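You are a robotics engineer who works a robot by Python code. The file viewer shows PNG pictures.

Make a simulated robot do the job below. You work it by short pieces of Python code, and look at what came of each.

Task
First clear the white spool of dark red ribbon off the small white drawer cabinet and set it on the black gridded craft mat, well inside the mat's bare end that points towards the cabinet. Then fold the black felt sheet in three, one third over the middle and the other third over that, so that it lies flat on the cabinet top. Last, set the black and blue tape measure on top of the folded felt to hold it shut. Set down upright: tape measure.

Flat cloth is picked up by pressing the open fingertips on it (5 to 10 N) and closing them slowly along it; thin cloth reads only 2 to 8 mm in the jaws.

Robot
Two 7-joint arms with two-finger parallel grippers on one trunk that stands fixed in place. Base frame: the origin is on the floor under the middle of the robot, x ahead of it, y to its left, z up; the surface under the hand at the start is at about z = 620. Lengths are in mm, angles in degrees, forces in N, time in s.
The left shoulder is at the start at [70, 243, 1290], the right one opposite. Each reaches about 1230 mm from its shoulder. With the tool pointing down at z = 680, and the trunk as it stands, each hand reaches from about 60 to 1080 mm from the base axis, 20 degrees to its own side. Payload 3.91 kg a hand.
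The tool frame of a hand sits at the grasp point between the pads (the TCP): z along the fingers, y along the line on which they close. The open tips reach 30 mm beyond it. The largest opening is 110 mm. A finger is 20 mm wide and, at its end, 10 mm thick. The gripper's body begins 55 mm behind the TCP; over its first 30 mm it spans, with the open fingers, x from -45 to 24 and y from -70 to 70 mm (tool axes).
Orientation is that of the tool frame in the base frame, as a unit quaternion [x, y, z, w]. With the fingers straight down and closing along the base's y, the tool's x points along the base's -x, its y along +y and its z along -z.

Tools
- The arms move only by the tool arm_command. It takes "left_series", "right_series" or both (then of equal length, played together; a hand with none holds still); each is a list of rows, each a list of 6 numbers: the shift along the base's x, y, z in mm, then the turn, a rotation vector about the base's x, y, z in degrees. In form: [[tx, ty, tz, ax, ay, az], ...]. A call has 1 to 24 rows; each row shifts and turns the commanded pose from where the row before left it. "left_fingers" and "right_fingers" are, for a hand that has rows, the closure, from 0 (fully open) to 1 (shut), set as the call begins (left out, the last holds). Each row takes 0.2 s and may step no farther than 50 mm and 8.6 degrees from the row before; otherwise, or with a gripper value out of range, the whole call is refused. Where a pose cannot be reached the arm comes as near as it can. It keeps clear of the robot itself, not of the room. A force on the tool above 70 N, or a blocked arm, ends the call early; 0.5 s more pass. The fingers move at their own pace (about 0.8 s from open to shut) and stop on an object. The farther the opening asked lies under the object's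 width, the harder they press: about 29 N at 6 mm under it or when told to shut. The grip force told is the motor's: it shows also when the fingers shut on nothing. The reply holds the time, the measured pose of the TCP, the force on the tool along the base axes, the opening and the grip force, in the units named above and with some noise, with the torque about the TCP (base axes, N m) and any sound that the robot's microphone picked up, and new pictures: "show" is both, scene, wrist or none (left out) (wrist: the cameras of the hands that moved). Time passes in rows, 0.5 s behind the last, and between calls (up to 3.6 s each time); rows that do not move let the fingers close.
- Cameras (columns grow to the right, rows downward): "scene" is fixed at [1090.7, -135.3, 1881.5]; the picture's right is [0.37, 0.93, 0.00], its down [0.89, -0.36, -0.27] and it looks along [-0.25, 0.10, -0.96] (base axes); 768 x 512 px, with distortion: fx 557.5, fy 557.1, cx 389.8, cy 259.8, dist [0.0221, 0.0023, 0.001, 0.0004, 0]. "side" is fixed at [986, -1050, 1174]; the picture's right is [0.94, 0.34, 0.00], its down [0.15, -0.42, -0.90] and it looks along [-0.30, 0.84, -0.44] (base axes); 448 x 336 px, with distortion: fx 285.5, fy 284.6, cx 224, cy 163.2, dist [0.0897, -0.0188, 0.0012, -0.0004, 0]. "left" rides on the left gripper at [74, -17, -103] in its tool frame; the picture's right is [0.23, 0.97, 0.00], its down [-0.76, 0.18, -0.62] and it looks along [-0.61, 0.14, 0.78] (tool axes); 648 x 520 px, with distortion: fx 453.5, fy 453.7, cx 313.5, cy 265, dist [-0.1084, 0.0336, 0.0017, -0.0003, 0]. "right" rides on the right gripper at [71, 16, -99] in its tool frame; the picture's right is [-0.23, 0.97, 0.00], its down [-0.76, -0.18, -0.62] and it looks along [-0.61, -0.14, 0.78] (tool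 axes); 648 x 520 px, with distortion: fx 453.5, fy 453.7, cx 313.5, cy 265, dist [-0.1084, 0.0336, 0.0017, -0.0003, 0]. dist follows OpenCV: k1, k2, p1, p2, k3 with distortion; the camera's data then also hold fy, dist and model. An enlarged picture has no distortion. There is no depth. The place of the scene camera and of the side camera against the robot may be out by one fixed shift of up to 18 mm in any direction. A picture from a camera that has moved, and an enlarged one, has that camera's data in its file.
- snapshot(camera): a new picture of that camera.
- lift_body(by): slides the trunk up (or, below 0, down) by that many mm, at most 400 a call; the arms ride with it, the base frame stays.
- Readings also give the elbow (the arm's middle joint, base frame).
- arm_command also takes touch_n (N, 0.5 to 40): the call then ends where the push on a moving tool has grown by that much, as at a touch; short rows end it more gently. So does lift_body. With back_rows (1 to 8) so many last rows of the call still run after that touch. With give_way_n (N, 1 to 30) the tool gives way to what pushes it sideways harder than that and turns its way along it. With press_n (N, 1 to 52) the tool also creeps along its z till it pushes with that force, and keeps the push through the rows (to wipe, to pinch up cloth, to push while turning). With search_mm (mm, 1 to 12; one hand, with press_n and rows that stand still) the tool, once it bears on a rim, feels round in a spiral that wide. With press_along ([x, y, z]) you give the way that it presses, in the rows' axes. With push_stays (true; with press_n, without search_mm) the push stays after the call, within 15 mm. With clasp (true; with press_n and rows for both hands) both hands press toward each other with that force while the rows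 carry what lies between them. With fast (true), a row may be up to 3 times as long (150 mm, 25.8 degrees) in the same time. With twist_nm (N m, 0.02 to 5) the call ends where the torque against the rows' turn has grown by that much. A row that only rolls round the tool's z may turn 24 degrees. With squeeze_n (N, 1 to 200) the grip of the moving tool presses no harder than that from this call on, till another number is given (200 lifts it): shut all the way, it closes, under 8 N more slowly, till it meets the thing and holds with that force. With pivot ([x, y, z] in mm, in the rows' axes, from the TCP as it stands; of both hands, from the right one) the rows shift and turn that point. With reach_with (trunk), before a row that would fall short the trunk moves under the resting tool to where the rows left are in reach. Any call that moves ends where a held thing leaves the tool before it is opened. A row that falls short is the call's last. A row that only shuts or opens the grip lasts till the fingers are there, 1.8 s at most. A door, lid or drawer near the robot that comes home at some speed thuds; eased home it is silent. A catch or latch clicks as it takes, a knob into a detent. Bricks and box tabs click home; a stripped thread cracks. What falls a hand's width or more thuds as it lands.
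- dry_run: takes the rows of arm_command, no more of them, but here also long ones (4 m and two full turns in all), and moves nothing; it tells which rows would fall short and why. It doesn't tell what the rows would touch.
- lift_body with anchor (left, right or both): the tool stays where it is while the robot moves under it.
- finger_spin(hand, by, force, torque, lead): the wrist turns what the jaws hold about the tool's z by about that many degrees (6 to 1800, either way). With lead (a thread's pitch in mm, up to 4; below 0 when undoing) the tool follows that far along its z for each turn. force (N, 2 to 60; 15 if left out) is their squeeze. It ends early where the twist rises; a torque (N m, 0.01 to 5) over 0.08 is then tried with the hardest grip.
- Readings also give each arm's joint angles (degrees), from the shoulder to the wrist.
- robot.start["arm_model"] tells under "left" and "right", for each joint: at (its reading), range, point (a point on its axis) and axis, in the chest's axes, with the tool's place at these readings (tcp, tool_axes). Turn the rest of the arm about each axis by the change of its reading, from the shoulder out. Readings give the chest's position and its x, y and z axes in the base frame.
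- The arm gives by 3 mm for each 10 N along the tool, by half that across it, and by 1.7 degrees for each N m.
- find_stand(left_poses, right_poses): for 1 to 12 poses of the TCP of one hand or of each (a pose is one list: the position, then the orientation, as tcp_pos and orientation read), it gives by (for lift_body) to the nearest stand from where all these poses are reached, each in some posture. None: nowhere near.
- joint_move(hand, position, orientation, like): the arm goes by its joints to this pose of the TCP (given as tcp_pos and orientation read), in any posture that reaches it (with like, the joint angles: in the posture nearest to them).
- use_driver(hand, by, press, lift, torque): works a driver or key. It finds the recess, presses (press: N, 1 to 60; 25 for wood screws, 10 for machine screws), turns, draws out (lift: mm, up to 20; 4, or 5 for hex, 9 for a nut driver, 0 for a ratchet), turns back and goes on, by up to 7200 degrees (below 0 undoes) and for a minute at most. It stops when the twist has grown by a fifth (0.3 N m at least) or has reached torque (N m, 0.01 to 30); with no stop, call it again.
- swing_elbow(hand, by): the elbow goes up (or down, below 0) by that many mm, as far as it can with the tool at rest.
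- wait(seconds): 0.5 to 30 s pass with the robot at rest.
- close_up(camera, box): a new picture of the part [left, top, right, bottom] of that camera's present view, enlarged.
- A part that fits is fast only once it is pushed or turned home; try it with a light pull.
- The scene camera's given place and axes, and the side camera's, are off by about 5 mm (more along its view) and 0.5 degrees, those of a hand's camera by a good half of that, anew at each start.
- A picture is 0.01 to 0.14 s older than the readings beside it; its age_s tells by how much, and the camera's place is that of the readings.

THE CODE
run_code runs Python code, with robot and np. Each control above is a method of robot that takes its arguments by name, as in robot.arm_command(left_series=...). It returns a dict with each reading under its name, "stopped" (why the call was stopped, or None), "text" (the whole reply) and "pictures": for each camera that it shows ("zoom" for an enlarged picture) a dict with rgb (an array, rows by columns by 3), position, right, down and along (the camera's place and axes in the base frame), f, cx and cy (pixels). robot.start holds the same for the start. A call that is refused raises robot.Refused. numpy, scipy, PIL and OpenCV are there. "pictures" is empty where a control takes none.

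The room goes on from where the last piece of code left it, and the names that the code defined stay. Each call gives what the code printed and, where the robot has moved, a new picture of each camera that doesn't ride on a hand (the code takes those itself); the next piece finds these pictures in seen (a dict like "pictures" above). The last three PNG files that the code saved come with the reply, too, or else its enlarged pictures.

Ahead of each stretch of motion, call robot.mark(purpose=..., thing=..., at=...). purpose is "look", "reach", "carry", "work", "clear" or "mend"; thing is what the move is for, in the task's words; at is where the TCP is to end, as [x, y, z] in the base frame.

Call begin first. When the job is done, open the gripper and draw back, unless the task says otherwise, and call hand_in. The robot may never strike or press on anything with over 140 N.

Request:
begin()

```text
The code runs in /workdir/runs/start0.
clock: 0.0
left_tcp_pos: [871.4, 153.1, 1037.4]
left_orientation: [0.0, 1.0, 0.0, 0.0]
left_force: [0.4, 0.0, 0.8]
left_ft_torque: [-0.01, 0.01, 0.0]
left_finger_gap: 110.0
left_grasp_force: 0.1
left_joint angles: [73.9, 34.3, -71.8, 88.5, 76.1, -98.1, 51.1]
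left_elbow: [520.4, 520.3, 1171.8]
right_tcp_pos: [574.0, -409.8, 1118.2]
right_orientation: [0.0, 1.0, 0.0, -0.001]
right_force: [0.2, -0.1, -0.5]
right_ft_torque: [0.0, 0.0, 0.0]
right_finger_gap: 110.3
right_grasp_force: 0.1
right_joint angles: [43.2, 71.2, -33.5, 128.5, 85.6, -107.0, 49.5]
right_elbow: [225.5, -748.1, 1170.9]
trunk travel left (down, up): [-735.0, 205.0]
chest position: [11.9, -2.9, 1288.7]
chest axes: [[1.0, -0.0002, -0.009], [0.0002, 1.0, 0.002], [0.009, -0.002, 1.0]]
at 0 s; pictures: scene, side
```

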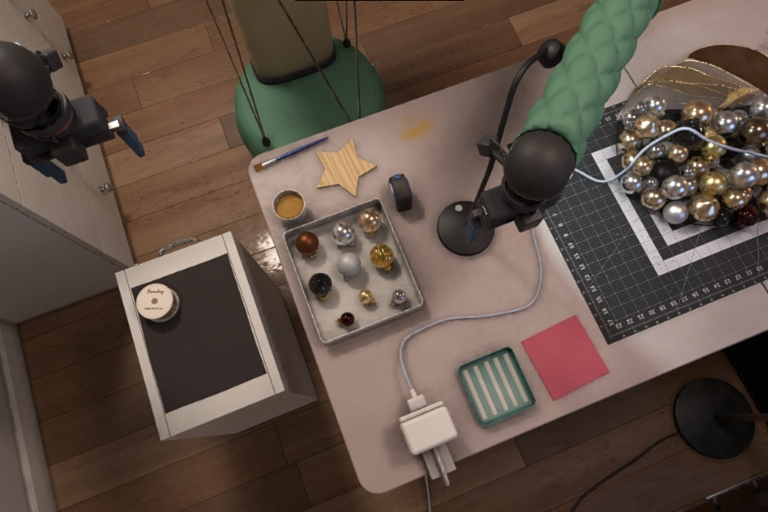

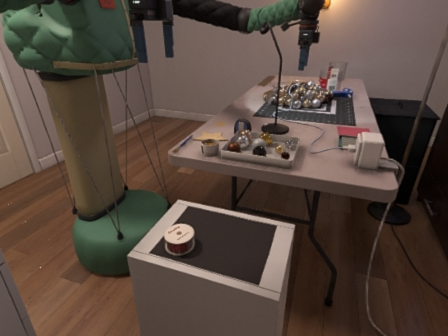

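```python
print(robot.start.keys())
for k,v in robot.start['pictures'].items(): print(k,{a:b for a,b in v.items() if a!='rgb'})
print(robot.start['arm_model'])
from PIL import Image
def sv(p,n): Image.fromarray(np.asarray(p['rgb']).astype(np.uint8)).save(n)
z1=robot.close_up(camera='scene',box=[90,210,330,450])['pictures']['zoom']; sv(z1,'z1.png')
z2=robot.close_up(camera='side',box=[120,180,312,324])['pictures']['zoom']; sv(z2,'z2.png')
z3=robot.close_up(camera='scene',box=[340,140,468,240])['pictures']['zoom']; sv(z3,'z3.png')
for v in (z1,z2,z3): print(v['rgb'].shape,{a:b for a,b in v.items() if a!='rgb'})
```

```text
dict_keys(['stopped', 'text', 'clock', 'left_tcp_pos', 'left_orientation', 'left_force', 'left_ft_torque', 'left_finger_gap', 'left_grasp_force', 'left_joint angles', 'left_elbow', 'right_tcp_pos', 'right_orientation', 'right_force', 'right_ft_torque', 'right_finger_gap', 'right_grasp_force', 'right_joint angles', 'right_elbow', 'trunk travel left (down, up)', 'chest position', 'chest axes', 'pictures', 'arm_model'])
scene {'position': array([1090.7, -135.3, 1881.5]), 'right': array([0.3738, 0.9275, 0.    ]), 'down': array([ 0.8929, -0.3598, -0.2706]), 'along': array([-0.251 ,  0.1012, -0.9627]), 'f': 557.5, 'cx': 389.8, 'cy': 259.8, 'fy': 557.1, 'dist': array([0.0221, 0.0023, 0.001 , 0.0004, 0.    ]), 'model': 'radial', 'age_s': 0.118}
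right {'position': array([ 504.4, -392.7, 1217.5]), 'right': array([2.274e-01, 9.738e-01, 6.000e-04]), 'down': array([ 0.7619, -0.1783,  0.6226]), 'along': array([ 0.6064, -0.1412, -0.7825]), 'f': 453.5, 'cx': 313.5, 'cy': 265.0, 'fy': 453.7, 'dist': array([-0.1084,  0.0336,  0.0017, -0.0003,  0.    ]), 'model': 'radial', 'age_s': 0.106}
left {'position': array([ 797.2,  132.7, 1141.1]), 'right': array([-0.2279,  0.9737,  0.002 ]), 'down': array([0.7613, 0.1769, 0.6239]), 'along': array([ 0.6071,  0.1436, -0.7815]), 'f': 453.5, 'cx': 313.5, 'cy': 265.0, 'fy': 453.7, 'dist': array([-0.1084,  0.0336,  0.0017, -0.0003,  0.    ]), 'model': 'radial', 'age_s': 0.122}
side {'position': array([  986., -1050.,  1174.]), 'right': array([0.9405, 0.3399, 0.    ]), 'down': array([ 0.1501, -0.4154, -0.8972]), 'along': array([-0.3049,  0.8438, -0.4417]), 'f': 285.5, 'cx': 224.0, 'cy': 163.2, 'fy': 284.6, 'dist': array([ 0.0897, -0.0188,  0.0012, -0.0004,  0.    ]), 'model': 'radial', 'age_s': 0.106}
{'left': {'at': [73.93, 34.25, -71.8, 88.5, 76.06, -98.08, 51.12], 'range': [[-66.0, 170.0], [-23.0, 147.0], [-147.0, 147.0], [2.0, 144.0], [-164.0, 164.0], [-115.0, 115.0], [-172.0, 172.0]], 'point': [[58.4, 158.5, 1.0], [58.4, 245.1, 0.8], [187.6, 336.4, -35.4], [511.3, 520.1, -113.8], [639.2, 418.8, -97.7], [849.5, 157.4, -45.7], [850.5, 157.3, -100.7]], 'axis': [[0.0, -1.0, 0.002], [0.2681, 0.0019, 0.9634], [-0.7963, -0.5624, 0.2228], [-0.0854, -0.2601, -0.9618], [-0.6195, 0.7699, -0.1532], [-0.7779, -0.6283, -0.0116], [-0.0171, 0.0027, 0.9999]], 'slides': [False, False, False, False, False, False, False], 'tcp': [852.8, 156.9, -235.7], 'tool_axes': [[-0.9999, -0.0007, -0.0171], [-0.0007, 1.0, -0.0027], [0.0171, -0.0027, -0.9999]]}, 'right': {'at': [43.18, 71.16, -33.48, 128.52, 85.63,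 -106.96, 49.55], 'range': [[-66.0, 170.0], [-23.0, 147.0], [-147.0, 147.0], [2.0, 144.0], [-164.0, 164.0], [-115.0, 115.0], [-172.0, 172.0]], 'point': [[58.4, -153.3, 1.6], [58.4, -239.9, 1.8], [94.6, -393.5, -35.8], [214.8, -745.4, -116.1], [341.8, -652.2, -70.4], [550.7, -404.6, 31.1], [551.6, -404.8, -23.8]], 'axis': [[0.0, -1.0, 0.002], [-0.7231, -0.0014, -0.6908], [0.223, -0.9469, -0.2315], [-0.1463, -0.2673, 0.9524], [0.6152, 0.7293, 0.2993], [0.7613, -0.6483, 0.0149], [0.0165, -0.0036, -0.9999]], 'slides': [False, False, False, False, False, False, False], 'tcp': [553.8, -405.3, -158.8], 'tool_axes': [[-0.9999, -0.0007, -0.0165], [-0.0007, 1.0, -0.0036], [0.0165, -0.0036, -0.9999]]}}
(512, 768, 3) {'position': array([1090.7, -135.3, 1881.5]), 'right': array([0.3738, 0.9275, 0.    ]), 'down': array([ 0.8929, -0.3598, -0.2706]), 'along': array([-0.251 ,  0.1012, -0.9627]), 'f': 1192.1, 'cx': 766.3, 'cy': 106.5, 'age_s': 0.118}
(333, 448, 3) {'position': array([  986., -1050.,  1174.]), 'right': array([0.9405, 0.3399, 0.    ]), 'down': array([ 0.1501, -0.4154, -0.8972]), 'along': array([-0.3049,  0.8438, -0.4417]), 'f': 673.1, 'cx': 242.1, 'cy': -38.3, 'age_s': 0.106}
(512, 768, 3) {'position': array([1090.7, -135.3, 1881.5]), 'right': array([0.3738, 0.9275, 0.    ]), 'down': array([ 0.8929, -0.3598, -0.2706]), 'along': array([-0.251 ,  0.1012, -0.9627]), 'f': 2853.8, 'cx': 311.2, 'cy': 613.4, 'age_s': 0.118}
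at 0 s; pictures: z1.png, z2.png, z3.png
```

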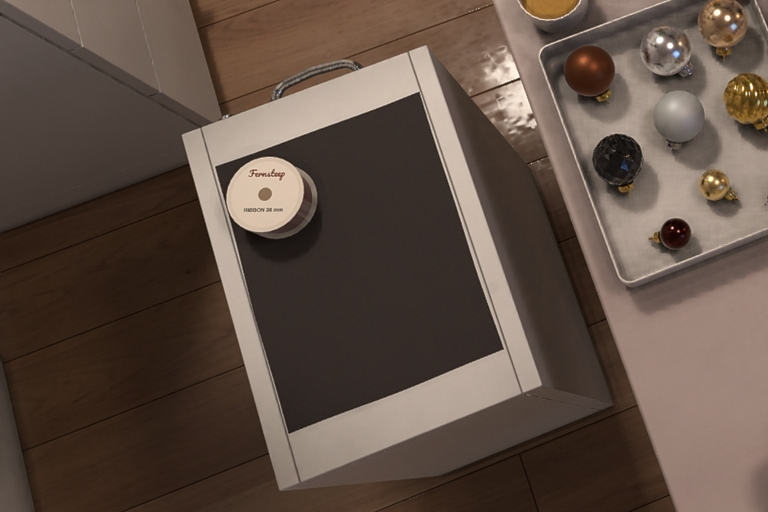

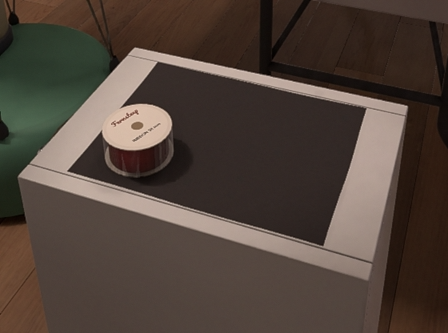

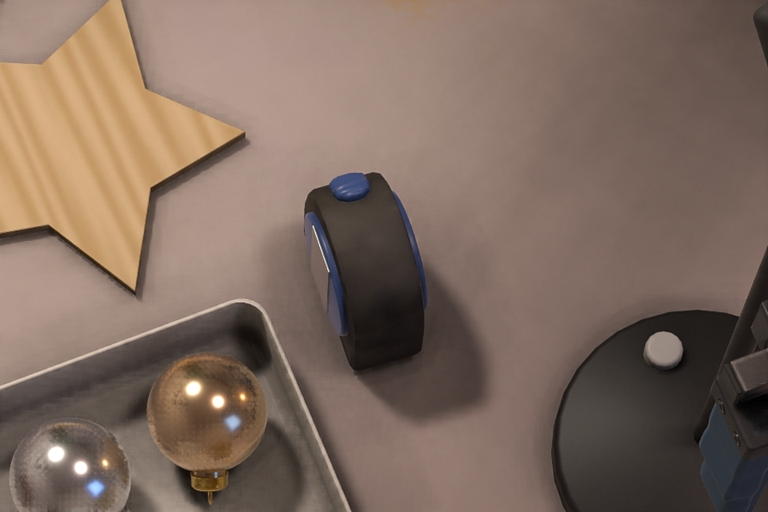

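```python
P0=robot.start['pictures']
sv(P0['left'],'l.png'); sv(P0['right'],'r.png')
z4=robot.close_up(camera='side',box=[170,20,390,185])['pictures']['zoom']; 
Image.fromarray(z4['rgb']).resize((1344,1008),Image.LANCZOS).save('z4.png')
print(z4['rgb'].shape,{a:b for a,b in z4.items() if a!='rgb'})
```

```text
(333, 448, 3) {'position': array([  986., -1050.,  1174.]), 'right': array([0.9405, 0.3399, 0.    ]), 'down': array([ 0.1501, -0.4154, -0.8972]), 'along': array([-0.3049,  0.8438, -0.4417]), 'f': 585.4, 'cx': 113.3, 'cy': 288.1, 'age_s': 0.106}
at 0 s; pictures: l.png, r.png, z4.png
```

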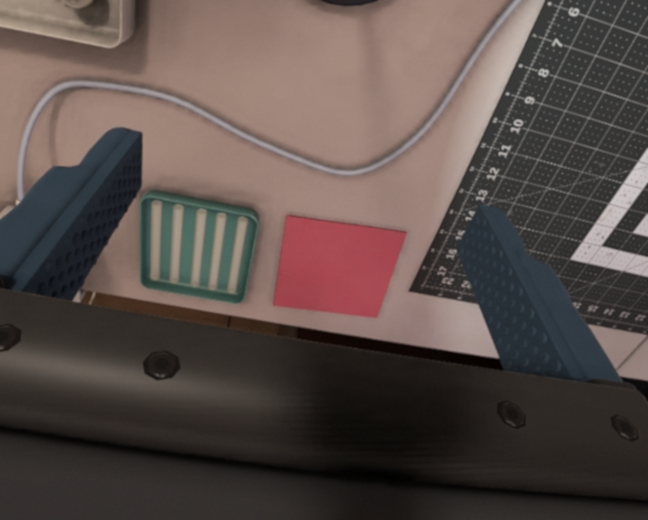

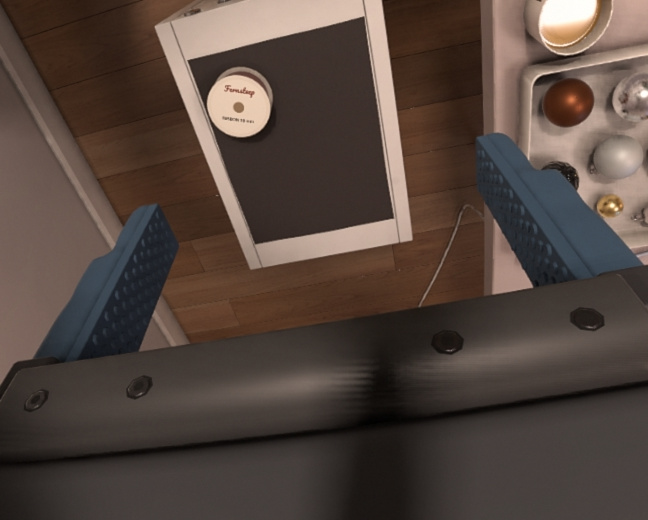

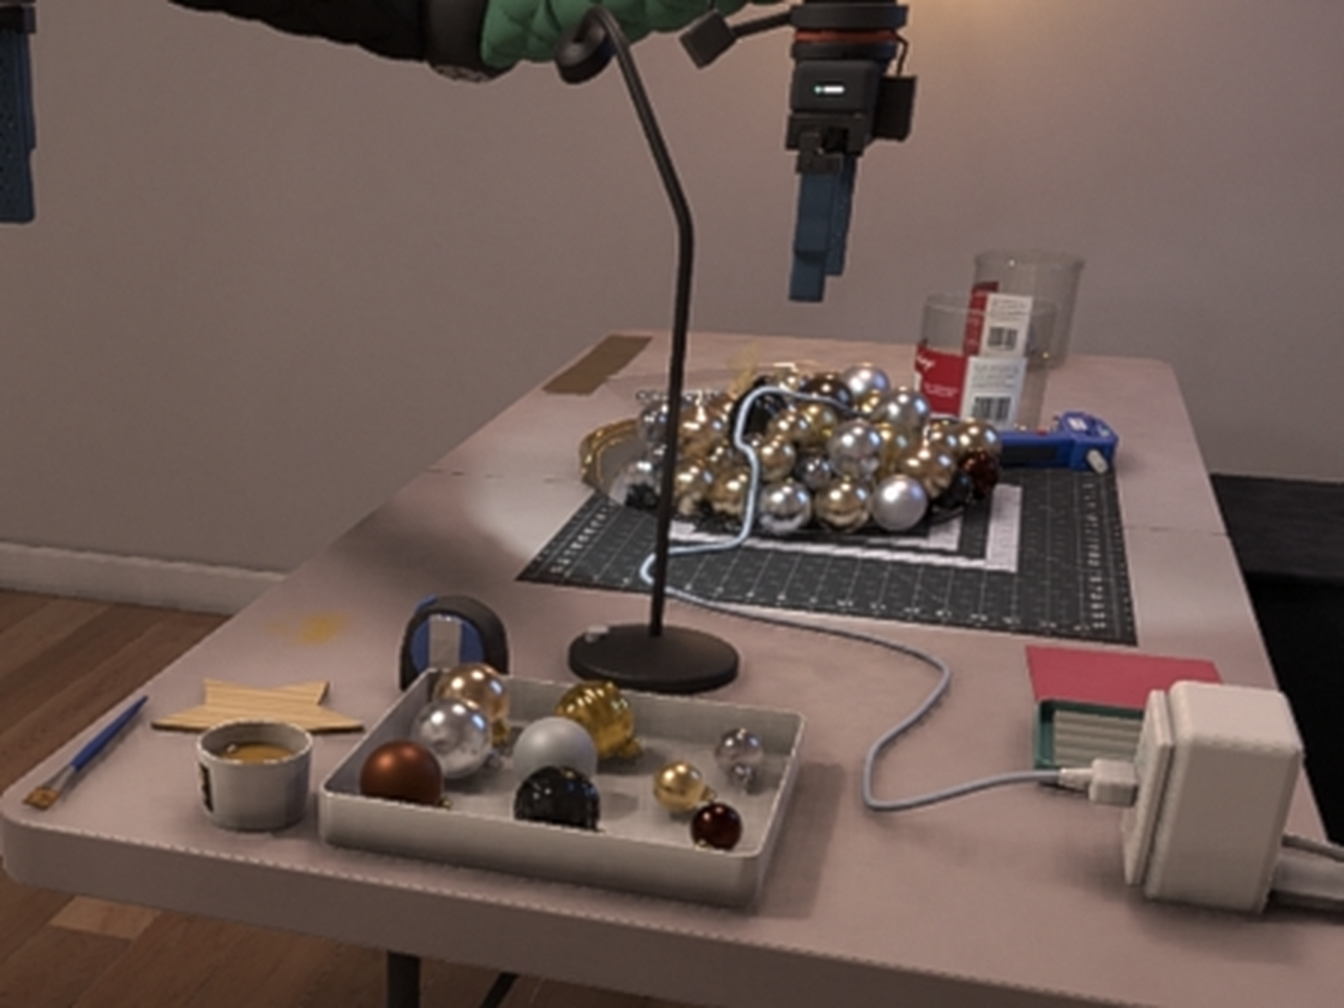

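```python
import cv2
from scipy.spatial.transform import Rotation as Rot
def ray(p,u,v):
    fy=p.get('fy',p['f'])
    K=np.array([[p['f'],0,p['cx']],[0,fy,p['cy']],[0,0,1.]])
    d=p.get('dist',None)
    if d is not None:
        x,y=cv2.undistortPointsIter(np.array([[[u,v]]],float),K,np.array(d,float),None,None,(3,50,1e-8))[0,0]
    else: x,y=(u-p['cx'])/p['f'],(v-p['cy'])/fy
    r=x*np.array(p['right'])+y*np.array(p['down'])+np.array(p['along'])
    return np.array(p['position'],float),r/np.linalg.norm(r)
def onz(p,u,v,z):
    o,r=ray(p,u,v); return o+r*(z-o[2])/r[2]
def tri(*obs):
    A=np.zeros((3,3));b=np.zeros(3);R=[]
    for p,u,v in obs:
        o,r=ray(p,u,v);M=np.eye(3)-np.outer(r,r);A+=M;b+=M@o;R.append((o,M))
    X=np.linalg.solve(A,b)
    return X.round(1),[round(float(np.linalg.norm(M@(X-o))),1) for o,M in R]
def proj(p,X):
    X=np.atleast_2d(np.array(X,float))-np.array(p['position'])
    C=np.stack([X@np.array(p['right']),X@np.array(p['down']),X@np.array(p['along'])],1)
    K=np.array([[p['f'],0,p['cx']],[0,p.get('fy',p['f']),p['cy']],[0,0,1.]])
    d=np.array(p.get('dist',np.zeros(5)),float)
    return cv2.projectPoints(C,np.zeros(3),np.zeros(3),K,d)[0][:,0]
np.set_printoptions(suppress=True,precision=1)
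R0=P0['right'];L0=P0['left'];S0=P0['scene'];D0=P0['side']
pts={'felt near-right':((216,166),(68,171),(188,60)),'felt near-left':((420,93),(158,61),(364,17)),'felt far-left':((503,349),(366,108),(393,219)),'felt far-right':((289,433),(324,246),(255,244)),
'cab nr':((182,134),(18,175),(155,26)),'cab fl':((542,386),(408,105),(412,240)),'cab fr':((279,490),(371,281),(251,269)),'spool':((264.5,194),(137,126),(238.5,107))}
for k,(a,b,c) in pts.items():
    print(k,tri((z1,*a),(z2,*b),(R0,*c)),tri((z1,*a),(z2,*b)),tri((z1,*a),(R0,*c)))
z4b=dict(z4); s=1344/448; sy=1008/333
def Z4(u,v): return (z4,(u+.5)/s-.5,(v+.5)/sy-.5)
print('mat corner',tri((S0,609,342),Z4(1136,644),(L0,409,292)))
print('pink',tri((S0,523,340),Z4(1034,700),(L0,287,215)),tri((S0,576,316),Z4(1025,646),(L0,406,232)))
print('lamp head',tri((S0,551,53),Z4(583,53)))
print('lamp button',tri((z3,663,349),Z4(596,631)))
print('tape button',tri((z3,350,185),Z4(426,602)))
print('star',tri((z3,135,291),Z4(362,727)))
z5=robot.close_up(camera='scene',box=[500,130,740,370])['pictures']['zoom']; sv(z5,'z5.png')
z6=robot.close_up(camera='side',box=[215,100,290,156])['pictures']['zoom']; Image.fromarray(z6['rgb']).resize((896,666),Image.LANCZOS).save('z6.png')
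z7=robot.close_up(camera='scene',box=[420,0,660,240])['pictures']['zoom']; sv(z7,'z7.png')
```

```text
felt near-right (array([ 606.1, -576.8,  630.1]), [1.3, 1.2, 0.2]) (array([ 606.2, -577. ,  630.2]), [1.2, 1.2]) (array([ 605.8, -576.2,  632.4]), [0.4, 0.4])
felt near-left (array([ 608.4, -352. ,  631.3]), [2.9, 1.1, 3.3]) (array([ 607.9, -349.5,  630.4]), [0.8, 0.8]) (array([ 608. , -352.6,  625.9]), [2.7, 2.7])
felt far-left (array([ 901.9, -355.3,  629.3]), [3.0, 2.2, 3.9]) (array([ 902.6, -352.8,  629.9]), [1.3, 1.3]) (array([ 903.4, -356.3,  622.9]), [2.4, 2.4])
felt far-right (array([ 900.7, -580.3,  628.1]), [1.4, 2.0, 2.6]) (array([ 902.1, -580.1,  630.6]), [0.2, 0.2]) (array([ 901.2, -582.5,  623.1]), [0.3, 0.3])
cab nr (array([ 558. , -601.2,  630.6]), [1.5, 0.8, 0.9]) (array([ 557.9, -601.7,  630.8]), [1.1, 1.1]) (array([ 558.2, -600.1,  633.8]), [0.9, 0.9])
cab fl (array([ 951.2, -330. ,  627.3]), [3.2, 3.1, 4.6]) (array([ 952.3, -327.7,  629.2]), [1.7, 1.7]) (array([ 953.4, -331.2,  618.9]), [1.9, 1.9])
cab fr (array([ 950.6, -603.9,  626.9]), [2.0, 2.9, 3.3]) (array([ 952.2, -604.3,  631. ]), [0.3, 0.3]) (array([ 950.8, -606.6,  621.6]), [1.2, 1.2])
spool (array([ 668.1, -524.4,  669.6]), [0.3, 1.2, 1.0]) (array([ 668.7, -524.2,  670.2]), [0.6, 0.6]) (array([ 667.5, -525. ,  668.5]), [0.0, 0.0])
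mat corner (array([1119.5,  327.4,  746.6]), [3.0, 0.8, 3.3])
pink (array([1048.7,  167.4,  749.2]), [5.0, 1.8, 5.2]) (array([1043.3,  293.3,  745.1]), [5.1, 3.3, 4.0])
lamp head (array([ 682.9,  295.1, 1140.8]), [1.0, 1.0])
lamp button (array([747.1, 160.5, 767. ]), [1.7, 1.7])
tape button (array([647.5,  60. , 808. ]), [0.7, 0.7])
star (array([634.2, -32.7, 749.6]), [1.1, 1.1])
at 0 s; pictures: z5.png, z6.png, z7.png
```

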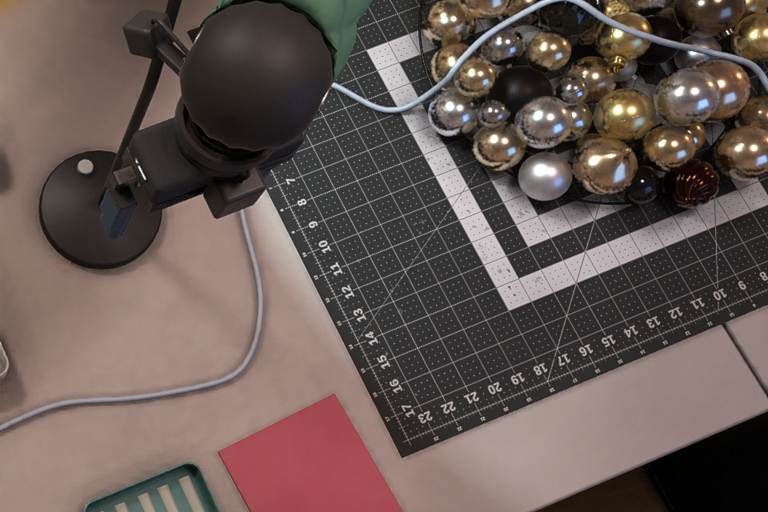

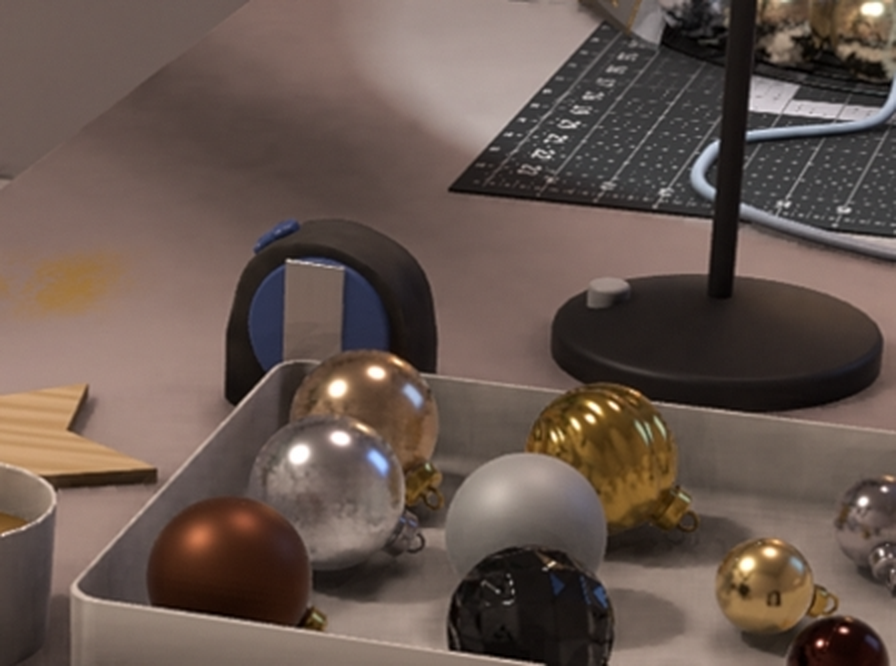

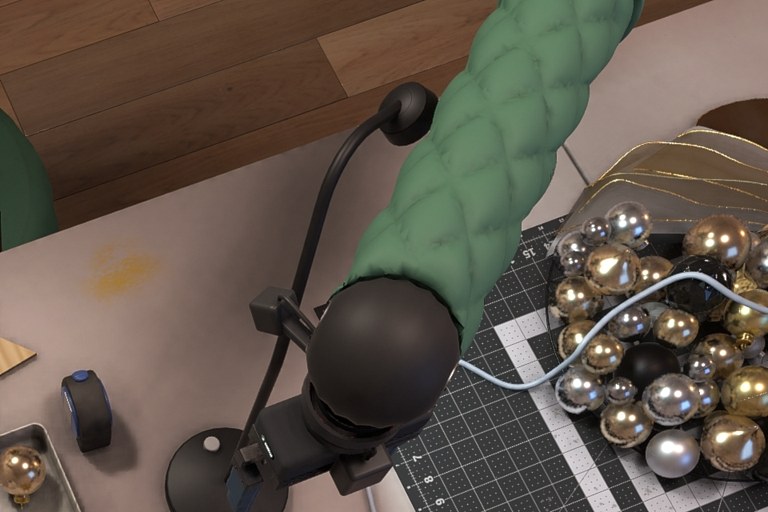

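```python
print('base',onz(z5,100,208,762), onz(*Z4(657,630),762))
B=onz(z5,100,208,762); H=np.array([682.9,295.1,1140.8])
n=np.cross(H-B,[0,0,1]);n/=np.linalg.norm(n)
def onpl(p,u,v,X0,n):
    o,r=ray(p,u,v);return o+r*((X0-o)@n)/(r@n)
lamp=[]
for uv in [(657,630),(672,430),(686,235),(650,130),(615,30),(598,10),(580,25),(583,53)]:
    o,r=ray(*Z4(*uv))
    # nearest to scene polyline
    best=None
    poly=np.array([(226,490),(247,430),(275,355),(300,280),(325,190),(345,150),(370,124),(395,108),(408,113)],float)
    for i in range(len(poly)-1):
        for t in np.linspace(0,1,30):
            q=poly[i]*(1-t)+poly[i+1]*t
            X,e=tri(Z4(*uv),(z7,*q))
            if best is None or e[0]<best[1][0]: best=(X,e,q)
    print(uv,best)
print('mat near corner',onz(*Z4(517,580),745), onz(z7,315,308,745))
for nm,uv in dict(c=(401,457),e=(268,195),cable=(390,110),cable2=(335,87),ball=(500,165),w1=(508,310),w2=(367,50),cab3=(245,210)).items(): print(nm,onz(z5,*uv,746))
for uv in [(227,195),(303,193),(265,156),(265,233)]: print(onz(z1,*uv,670))
q=[0,1,0,0]
print(robot.find_stand(left_poses=[[668,-524,650]+q,[950,410,770]+q])['text'])
r=robot.dry_run(left_series=[[0,0,200,0,0,0],[-203,-677,-300,0,0,0],[0,0,-287,0,0,0]]);print(r)
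```

```text
base [792.9 158.  762. ] [784.  193.9 762. ]
(657, 630) (array([789.5, 162.1, 772.4]), [0.4, 0.4], array([230.3, 477.6]))
(672, 430) (array([788.3, 160.8, 913.9]), [0.1, 0.1], array([249.9, 422.2]))
(686, 235) (array([ 787.2,  160.2, 1038.6]), [0.0, 0.0], array([273.1, 360.2]))
(650, 130) (array([ 754. ,  187.2, 1098.8]), [0.2, 0.2], array([301.7, 273.8]))
(615, 30) (array([ 721.4,  211.7, 1156.9]), [0.1, 0.1], array([329.8, 180.3]))
(598, 10) (array([ 703.4,  238.8, 1168.5]), [0.0, 0.0], array([357.9, 136.6]))
(580, 25) (array([ 688.2,  262.5, 1158.4]), [2.0, 2.0], array([376.9, 119.6]))
(583, 53) (array([ 693.9,  242.8, 1142.4]), [0.0, 0.0], array([348.4, 146.4]))
mat near corner [641.7 334.6 745. ] [643.6 328.9 745. ]
c [1123.8  325.5  746. ]
e [839.4 325.2 746. ]
cable [802.9 483.  746. ]
cable2 [758.6 442.2 746. ]
ball [898.5 558.4 746. ]
w1 [1035.2  490.9  746. ]
w2 [733.5 492.5 746. ]
cab3 [845.1 296.6 746. ]
[ 654.5 -560.7  670. ]
[ 681.9 -487.2  670. ]
[ 629.1 -513.2  670. ]
[ 707.7 -534.9  670. ]
by: None
{'stopped': None, 'text': 'left hand would fall short: row 2, 3 (row 2: joint 2 at its end (1 is at the shoulder); short by 43.0 mm and 0.0 degrees; no clear posture reaches the last pose from here; with reach_with the robot looks for a place from which the rows are in reach)', 'left hand would fall short': 'row 2, 3 (row 2: joint 2 at its end (1 is at the shoulder); short by 43.0 mm and 0.0 degrees; no clear posture reaches the last pose from here; with reach_with the robot looks for a place from which the rows are in reach)', 'pictures': {}}
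at 0 s; pictures: scene, side
```

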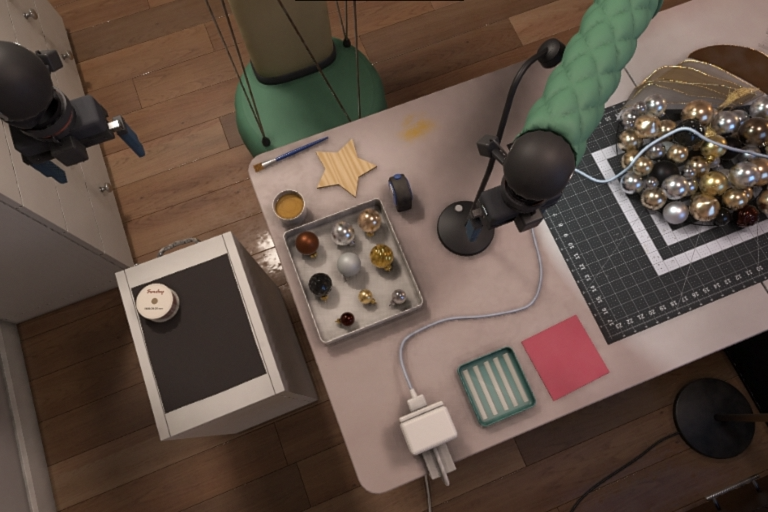

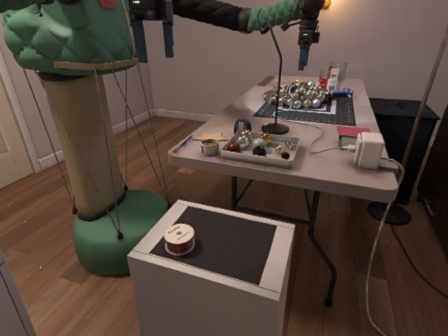

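```python
from scipy.optimize import least_squares
AM=robot.start['arm_model']; CH=np.array(robot.start['chest position']); CA=np.array(robot.start['chest axes']).T
def fk(hand,qd,dz=0,ch=None,ca=None):
    m=AM[hand]; R=np.eye(3); t=np.zeros(3); P=[]
    for i in range(7):
        p=np.array(m['point'][i]);a=np.array(m['axis'][i]);a=a/np.linalg.norm(a)
        P.append(R@p+t)
        Ri=Rot.from_rotvec(a*np.radians(qd[i]-m['at'][i])).as_matrix()
        t=R@(p-Ri@p)+t; R=R@Ri
    P.append(R@np.array(m['tcp'])+t)
    ch=CH if ch is None else ch; ca=CA if ca is None else ca
    P=np.array(P)@ca.T+ch+[0,0,dz]
    return P, ca@R@np.array(m['tool_axes']).T
for h in('left','right'):
    P,R=fk(h,AM[h]['at']);print(P,R.round(3))
def ik(hand,pos,Rm=None,zax=None,dz=0,q0=None):
    m=AM[hand];rg=np.array(m['range']);q0=np.array(m['at']) if q0 is None else np.array(q0)
    q0=np.clip(q0,rg[:,0]+3.1,rg[:,1]-3.1)
    def f(q):
        P,R=fk(hand,q,dz)
        e=(Rot.from_matrix(R@Rm.T).as_rotvec() if Rm is not None else R[:,2]-zax)*300
        return np.r_[P[-1]-pos,e,0.003*(q-q0)]
    s=least_squares(f,q0,bounds=(rg[:,0]+3,rg[:,1]-3),max_nfev=60)
    return s.x,np.linalg.norm(s.fun[:6])
def tz(tilt,az): 
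    t,a=np.radians([tilt,az]);return np.array([np.sin(t)*np.cos(a),np.sin(t)*np.sin(a),-np.cos(t)])
for dz in (0,-150,-300):
  for tilt in (0,20,35,50,70):
    q,e=ik('left',np.array([668,-524,655]),zax=tz(tilt,-75),dz=dz)
    q2,e2=ik('right',np.array([930,400,772]),zax=tz(tilt,50),dz=dz)
    print(dz,tilt,'L',round(e),q.round(0),fk('left',q,dz)[0][3].round(0),'R',round(e2),q2.round(0),fk('right',q2,dz)[0][3].round(0))
```

```text
[[  70.3  155.6 1289.5]
 [  70.4  242.2 1289.5]
 [ 199.2  333.5 1252.3]
 [ 522.3  517.3 1171.3]
 [ 650.3  416.  1186.1]
 [ 861.   154.4 1235.7]
 [ 861.5  154.4 1180.7]
 [ 862.6  154.3 1045.6]] [[-1. -0.  0.]
 [-0.  1. -0.]
 [-0. -0. -1.]]
[[  70.3 -156.2 1289.5]
 [  70.3 -242.8 1289.5]
 [ 106.1 -396.3 1251.3]
 [ 225.5 -748.1 1169.2]
 [ 352.9 -655.  1213.9]
 [ 562.8 -407.7 1314. ]
 [ 563.2 -407.8 1259.1]
 [ 564.2 -408.  1124.1]] [[-1. -0.  0.]
 [-0.  1. -0.]
 [-0. -0. -1.]]
0 0 L 86 [  53.  -20.  -90.   49.   54.  -69. -137.] [465.  22. 990.] R 85 [ 69. -20. -90.  29.  73. -68. 163.] [ 532.  -23. 1109.]
0 20 L 36 [ 51. -20. -90.  47.  55. -53. 103.] [458.  22. 981.] R 35 [ 67. -20. -90.  28.  72. -52. 169.] [ 527.  -23. 1097.]
0 35 L 5 [ 50. -20. -90.  45.  57. -39. 112.] [449.  22. 970.] R 4 [ 65. -20. -90.  27.  72. -38. -56.] [ 521.  -23. 1083.]
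0 50 L 0 [ 43. -17. -80.  47.  55. -28.  51.] [417.  46. 922.] R 0 [ 58. -15. -75.  36.  52. -28.  48.] [ 508.  -67. 1022.]
0 70 L 0 [ 39. -16. -80.  45. 113. -10.  51.] [400.  60. 899.] R 0 [ 51. -14. -67.  38.  50.  -7.  50.] [480. -83. 973.]
-150 0 L 61 [ 63. -20. -90.  57.  64. -78. 134.] [514.  22. 918.] R 59 [ 78. -20. -90.  32.  80. -77. 169.] [ 555.  -23. 1037.]
-150 20 L 8 [  62.  -20.  -90.   56.   62.  -63. -168.] [508.  22. 908.] R 6 [ 77. -20. -90.  32.  79. -61. -89.] [ 553.  -23. 1027.]
-150 35 L 0 [ 58. -16. -86.  61.  55. -51.  51.] [502.  59. 867.] R 0 [ 70. -14. -78.  45.  59. -53.  50.] [558. -81. 967.]
-150 50 L 0 [ 51. -12. -81.  66.  48. -38.  51.] [479.  92. 816.] R 0 [ 67.  -8. -80.  53.  51. -38.  49.] [ 561. -127.  940.]
-150 70 L 0 [ 43. -10. -76.  66.  51. -19.  51.] [436. 111. 761.] R 0 [ 57.  -7. -70.  57.  30. -21.  50.] [ 526. -144.  862.]
-300 0 L 49 [ 76. -20. -90.  62.  76. -83. 116.] [552.  22. 872.] R 49 [ 88. -20. -90.  34.  88. -84. 161.] [566. -23. 973.]
-300 20 L 0 [ 71. -19. -85.  63.  66. -72.  51.] [541.  27. 829.] R 0 [ 84. -19. -82.  37.  77. -71.  50.] [569. -36. 945.]
-300 35 L 0 [ 71. -14. -88.  71.  64. -56.  52.] [558.  75. 822.] R 0 [ 83. -11. -86.  51.  73. -56.  53.] [ 592. -106.  932.]
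-300 50 L 0 [ 68. -10. -89.  76.  55. -41.  50.] [560. 112. 797.] R 0 [ 76.  -7. -77.  60.  55. -47.  52.] [ 589. -146.  865.]
-300 70 L 0 [ 51.  -8. -74.  78.  42. -30.  51.] [487. 127. 662.] R 0 [ 66.  -4. -69.  66.  34. -32.  50.] [ 564. -166.  780.]
at 0 s; pictures: none, as the robot has not moved
```

```python
za=robot.close_up(camera='side',box=[142,212,218,269])['pictures']['zoom']; Image.fromarray(za['rgb']).resize((896,666),Image.LANCZOS).save('za.png')
zb=robot.close_up(camera='right',box=[185,55,305,151])['pictures']['zoom']; sv(zb,'zb.png')
zc=robot.close_up(camera='scene',box=[95,260,223,345])['pictures']['zoom']; sv(zc,'zc.png')
RD=Rot.from_quat([0,1,0,0])
def ori(tilt,az,roll=0):
    # fingers lean toward azimuth az by tilt; closing axis level (roll 0)
    return Rot.from_euler('z',az,degrees=True)*Rot.from_euler('y',-tilt,degrees=True)*RD*Rot.from_euler('z',roll,degrees=True)
print(ori(40,-60).as_matrix().round(2))
for tilt in (25,30,35,40,45):
  for az in (-50,-60,-70):
    print(tilt,az,robot.find_stand(left_poses=[[668,-524,662]+list(ori(tilt,az).as_quat()),[668,-524,720]+list(ori(tilt,az).as_quat()),[950,410,780]+list(ori(tilt,0).as_quat())])['text'],round(ik('left',np.array([668,-524,662]),ori(tilt,az).as_matrix())[1],1))
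```

```text
[[-0.4  0.9  0.3]
 [ 0.7  0.5 -0.6]
 [-0.6  0.  -0.8]]
25 -50 by: -100.0 26.8
25 -60 by: -100.0 23.7
25 -70 by: -200.0 22.8
30 -50 by: -100.0 16.9
30 -60 by: -100.0 13.2
30 -70 by: -200.0 12.2
35 -50 by: -100.0 7.8
35 -60 by: -100.0 3.5
35 -70 by: -100.0 2.4
40 -50 by: -100.0 0.0
40 -60 by: -100.0 0.0
40 -70 by: -100.0 0.0
45 -50 by: -100.0 0.0
45 -60 by: -100.0 0.0
45 -70 by: -200.0 0.0
at 0 s; pictures: scene, side, za.png, zb.png, zc.png
```

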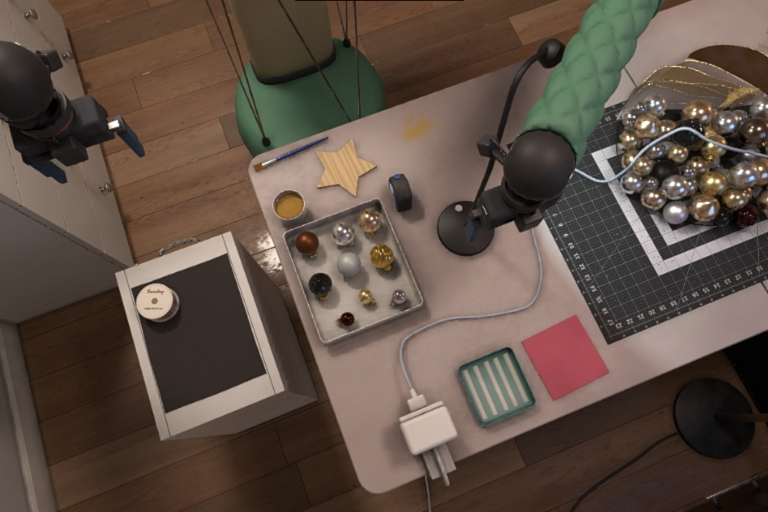

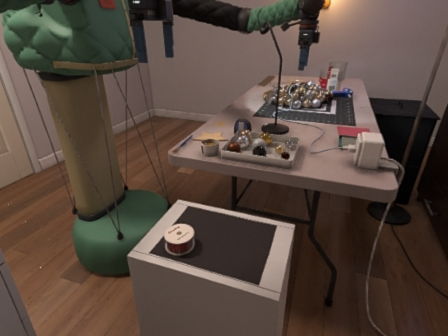

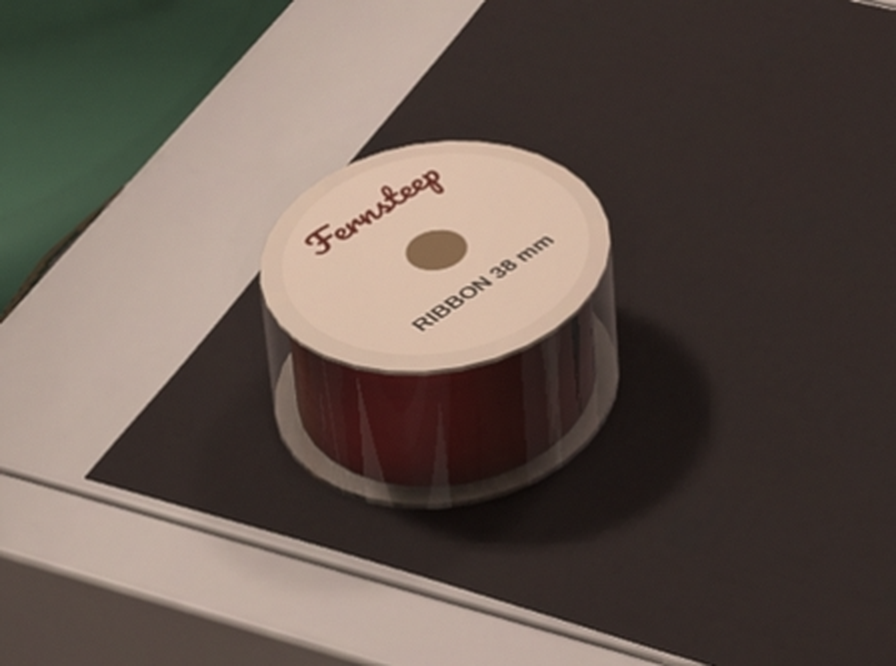

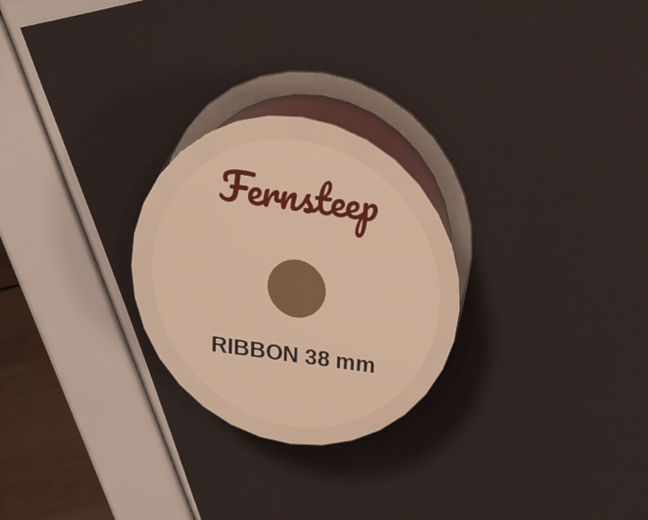

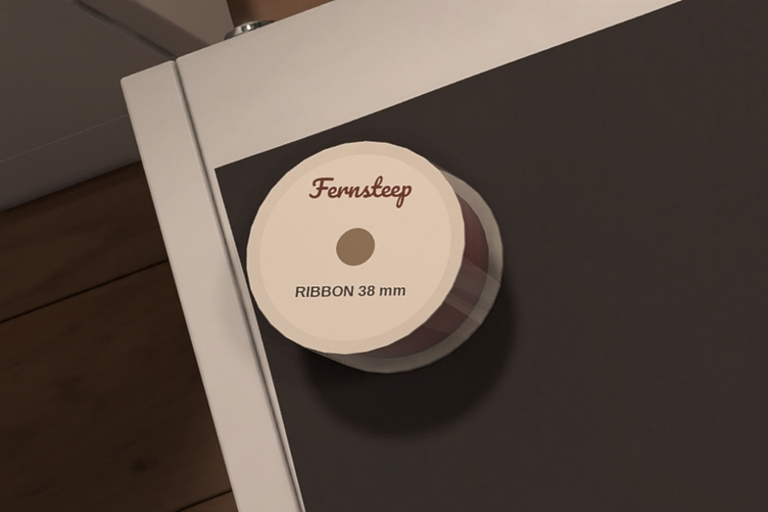

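```python
for uv in [(133,266),(20,322),(52,0),(60,512)]: print(uv,onz(S0,*uv,0))
for z in (600,800,900,1000,1200): print(z,onz(S0,0,205,z),onz(S0,104,188,z))
for uv in [(0,22),(190,345),(0,70)]: print('r',uv,onz(R0,*uv,0))
print('table corner',onz(S0,250,162,745),onz(S0,365,490,745),onz(S0,500,70,745))
zd=robot.close_up(camera='scene',box=[0,0,420,330])['pictures']['zoom']; sv(zd,'zd.png')
ze=robot.close_up(camera='side',box=[240,0,340,75])['pictures']['zoom']; Image.fromarray(ze['rgb']).resize((896,666),Image.LANCZOS).save('ze.png')
Image.fromarray(D0['rgb']).resize((1344,1008),Image.LANCZOS).save('side.png')
```

```text
(133, 266) [ 286.5 -774.7    0. ]
(20, 322) [  335.7 -1173.7     0. ]
(52, 0) [-900.9 -782.8    0. ]
(60, 512) [  967.7 -1179.3     0. ]
600 [ 273.5 -827.2  600. ] [ 322.5 -584.8  600. ]
800 [ 401.  -719.2  800. ] [ 442.4 -514.7  800. ]
900 [ 464.8 -665.2  900. ] [ 502.3 -479.6  900. ]
1000 [ 528.6 -611.2 1000. ] [ 562.3 -444.5 1000. ]
1200 [ 656.1 -503.3 1200. ] [ 682.2 -374.4 1200. ]
r (0, 22) [  500.7 -1205.1     0. ]
r (190, 345) [ 1735.7 -1191.7     0. ]
r (0, 70) [  604.2 -1278.2     0. ]
table corner [ 468.3 -219.7  745. ] [1196.  -228.3  745. ] [463.2 394.9 745. ]
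at 0 s; pictures: zd.png, ze.png, side.png
```

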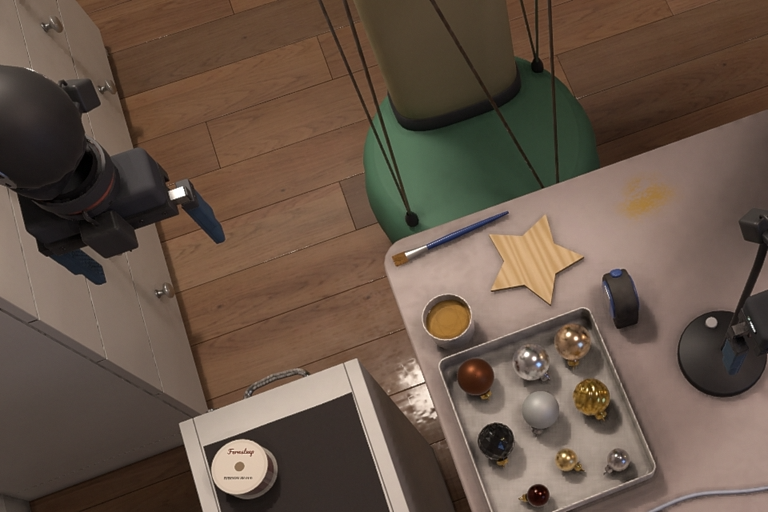

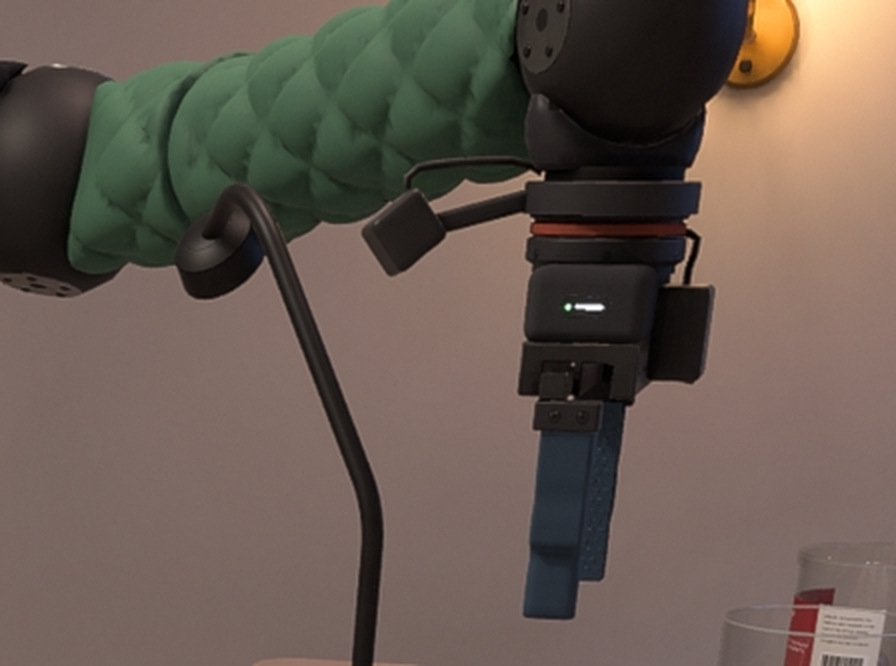

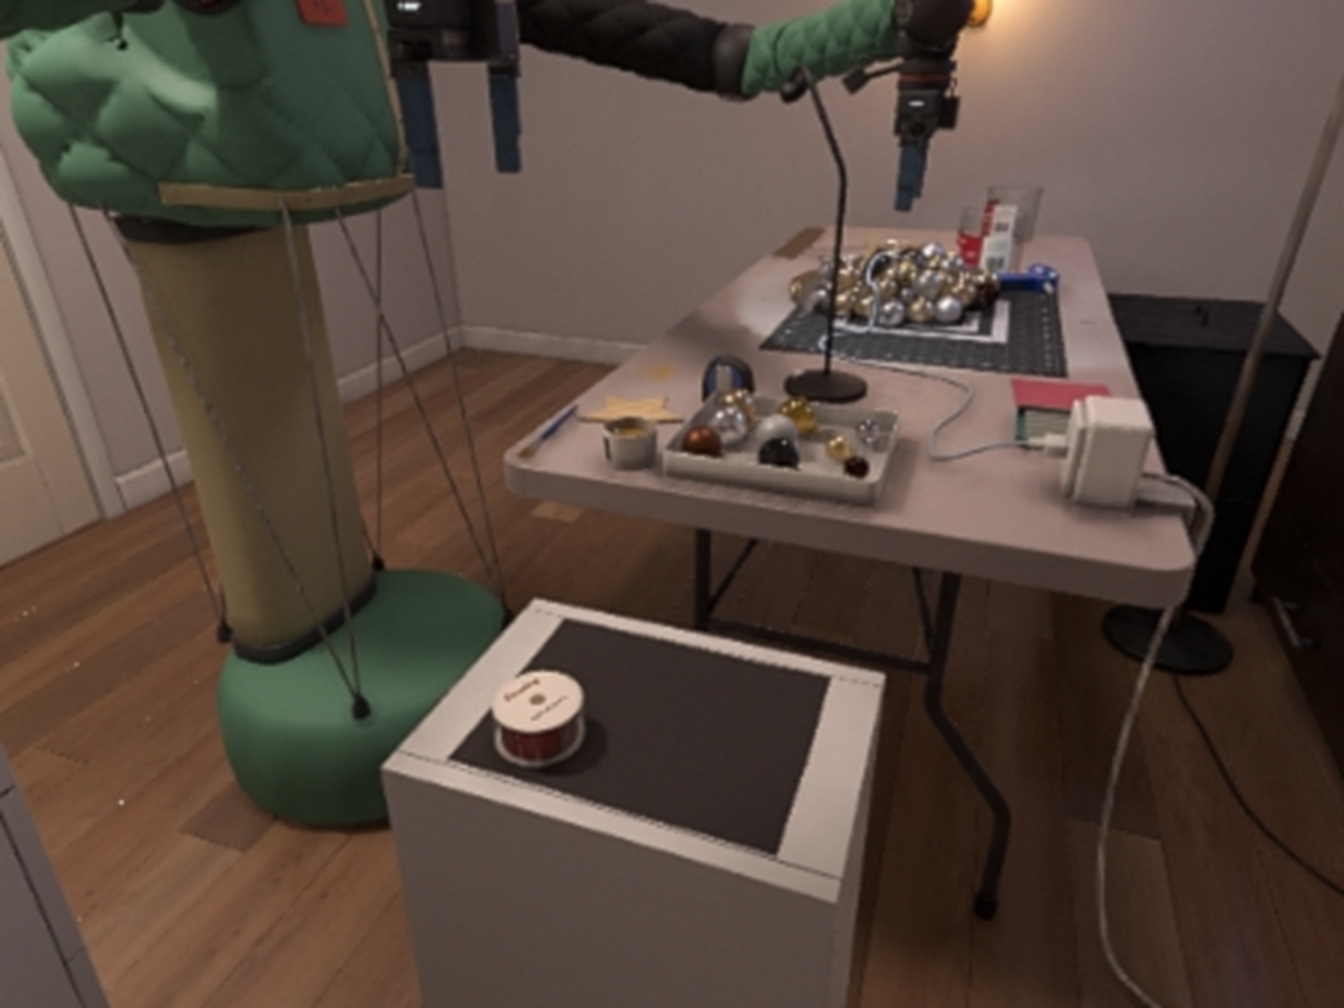

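```python
from scipy.interpolate import PchipInterpolator, CubicSpline
from scipy.spatial.transform import Slerp
ST=dict(robot.start)
def upd(r,quiet=False):
    for k,v in r.items():
        if k not in('pictures','text'): ST[k]=v
    if not quiet: print(r['text'])
    return r
def pose(h): return np.array(ST[h+'_tcp_pos'],float),Rot.from_quat(ST[h+'_orientation'])
def path(h,wps,n=None,step=45,astep=7.5,ease=0.5,start=None):
    p0,r0=pose(h) if start is None else start
    P=[p0];Rs=[r0]
    for w in wps:
        P.append(np.array(w[0],float)); Rs.append(w[1] if w[1] is not None else Rs[-1])
    P=np.array(P)
    d=[max(np.linalg.norm(P[i+1]-P[i]),np.degrees((Rs[i+1]*Rs[i].inv()).magnitude())*step/astep,1e-3) for i in range(len(P)-1)]
    s=np.r_[0,np.cumsum(d)]; s/=s[-1]
    f=PchipInterpolator(s,P,axis=0) if len(P)>2 else (lambda t: P[0]+np.outer(t,P[1]-P[0]))
    sl=Slerp(s,Rot.concatenate(Rs))
    for N in ([n] if n else range(1,200)):
        t=np.linspace(0,1,N+1); t=np.clip(t-ease*np.sin(2*np.pi*t)/(2*np.pi),0,1)
        Q=f(t);RR=sl(t)
        rows=np.c_[np.diff(Q,axis=0),np.degrees((RR[1:]*RR[:-1].inv()).as_rotvec())]
        if np.linalg.norm(rows[:,:3],axis=1).max()<=step and np.linalg.norm(rows[:,3:],axis=1).max()<=astep: break
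    return rows.round(3).tolist()
robot.mark(purpose='reach',thing='white spool of dark red ribbon',at=[871,153,1217])
r=upd(robot.lift_body(by=180))
RG=ori(32,-60); dG=RG.as_matrix()[:,2]
SP=np.array([668,-524,661.]); pre=SP-dG*90+[0,0,25]; print(pre)
rowsL=path('left',[([830,-90,1215],ori(12,-25)),([740,-320,1150],ori(25,-48)),(pre+[0,0,280],RG)],step=49,ease=0.4)
rowsR=path('right',[([860,-700,1230],RD)],n=len(rowsL))
print(len(rowsL),robot.dry_run(left_series=rowsL,right_series=rowsR)['text'])
```

```text
clock: 2.7
left_tcp_pos: [872.6, 153.1, 1217.5]
left_orientation: [0.0, 1.0, 0.0, -0.001]
left_force: [-0.2, -1.0, 0.4]
left_ft_torque: [-0.01, -0.03, 0.0]
left_finger_gap: 110.0
left_grasp_force: 0.1
left_joint angles: [74.0, 34.3, -71.8, 88.7, 76.1, -98.3, 51.3]
left_elbow: [520.6, 519.3, 1349.7]
right_tcp_pos: [575.7, -409.4, 1296.0]
right_orientation: [0.0, 1.0, 0.001, -0.002]
right_force: [-0.7, -0.3, -0.5]
right_ft_torque: [0.0, 0.01, 0.0]
right_finger_gap: 110.3
right_grasp_force: 0.0
right_joint angles: [43.0, 71.1, -33.1, 128.6, 85.8, -107.2, 49.7]
right_elbow: [227.4, -747.6, 1348.6]
trunk travel left (down, up): [-915.0, 25.0]
chest position: [13.2, -2.9, 1467.6]
chest axes: [[1.0, 0.0, -0.0092], [0.0, 1.0, 0.0021], [0.0092, -0.0021, 1.0]]
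[ 644.2 -482.7  762.3]
22 every row is in reach
at 3 s; pictures: scene, side
```

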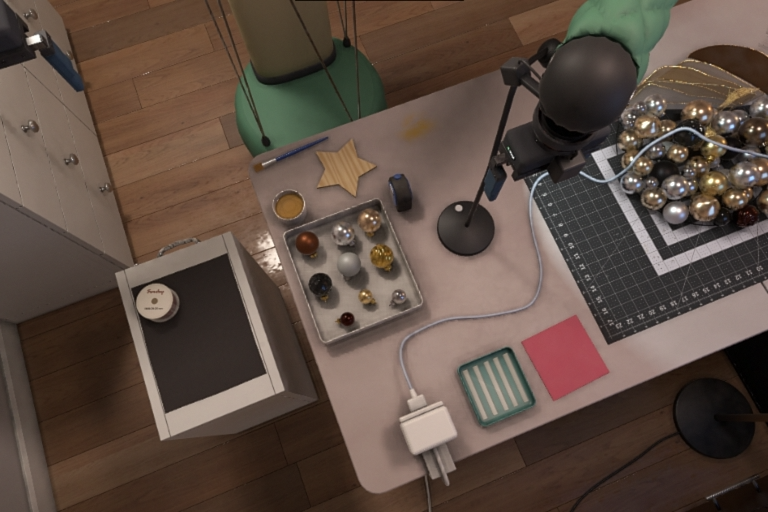

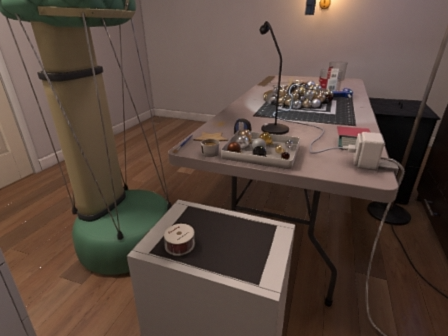

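```python
robot.mark(purpose='reach',thing='white spool of dark red ribbon',at=(pre+[0,0,280]).tolist())
r=upd(robot.arm_command(left_series=rowsL,right_series=rowsR,left_fingers=0,right_fingers=0,show='wrist'))
L1=r['pictures']['left'];R1=r['pictures']['right'];sv(L1,'l.png');sv(R1,'r.png')
```

```text
clock: 8.3
left_tcp_pos: [642.4, -483.2, 1042.3]
left_orientation: [0.48, 0.833, -0.136, 0.239]
left_force: [-0.6, 0.1, -0.2]
left_ft_torque: [-0.01, 0.0, -0.02]
left_finger_gap: 110.0
left_grasp_force: 0.1
left_joint angles: [62.7, -10.2, -89.4, 78.9, 45.0, -62.3, 33.4]
left_elbow: [537.2, 109.3, 1228.0]
right_tcp_pos: [856.9, -699.2, 1232.4]
right_orientation: [0.0, 1.0, 0.001, 0.002]
right_force: [-1.2, -0.6, -1.0]
right_ft_torque: [-0.02, -0.03, -0.02]
right_finger_gap: 110.3
right_grasp_force: 0.1
right_joint angles: [60.0, 57.8, -43.8, 70.3, 67.8, -102.3, 3.5]
right_elbow: [352.4, -686.3, 1339.2]
left joints allow a turn about the tool's z of: [230.0, -100.0]
right joints allow a turn about the tool's z of: [180.0, -170.0]
trunk travel left (down, up): [-915.0, 25.0]
chest position: [15.0, -9.7, 1468.7]
chest axes: [[1.0, 0.0, -0.0098], [0.0001, 1.0, 0.0067], [0.0098, -0.0067, 0.9999]]
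at 8 s; pictures: scene, side, l.png, r.png
```

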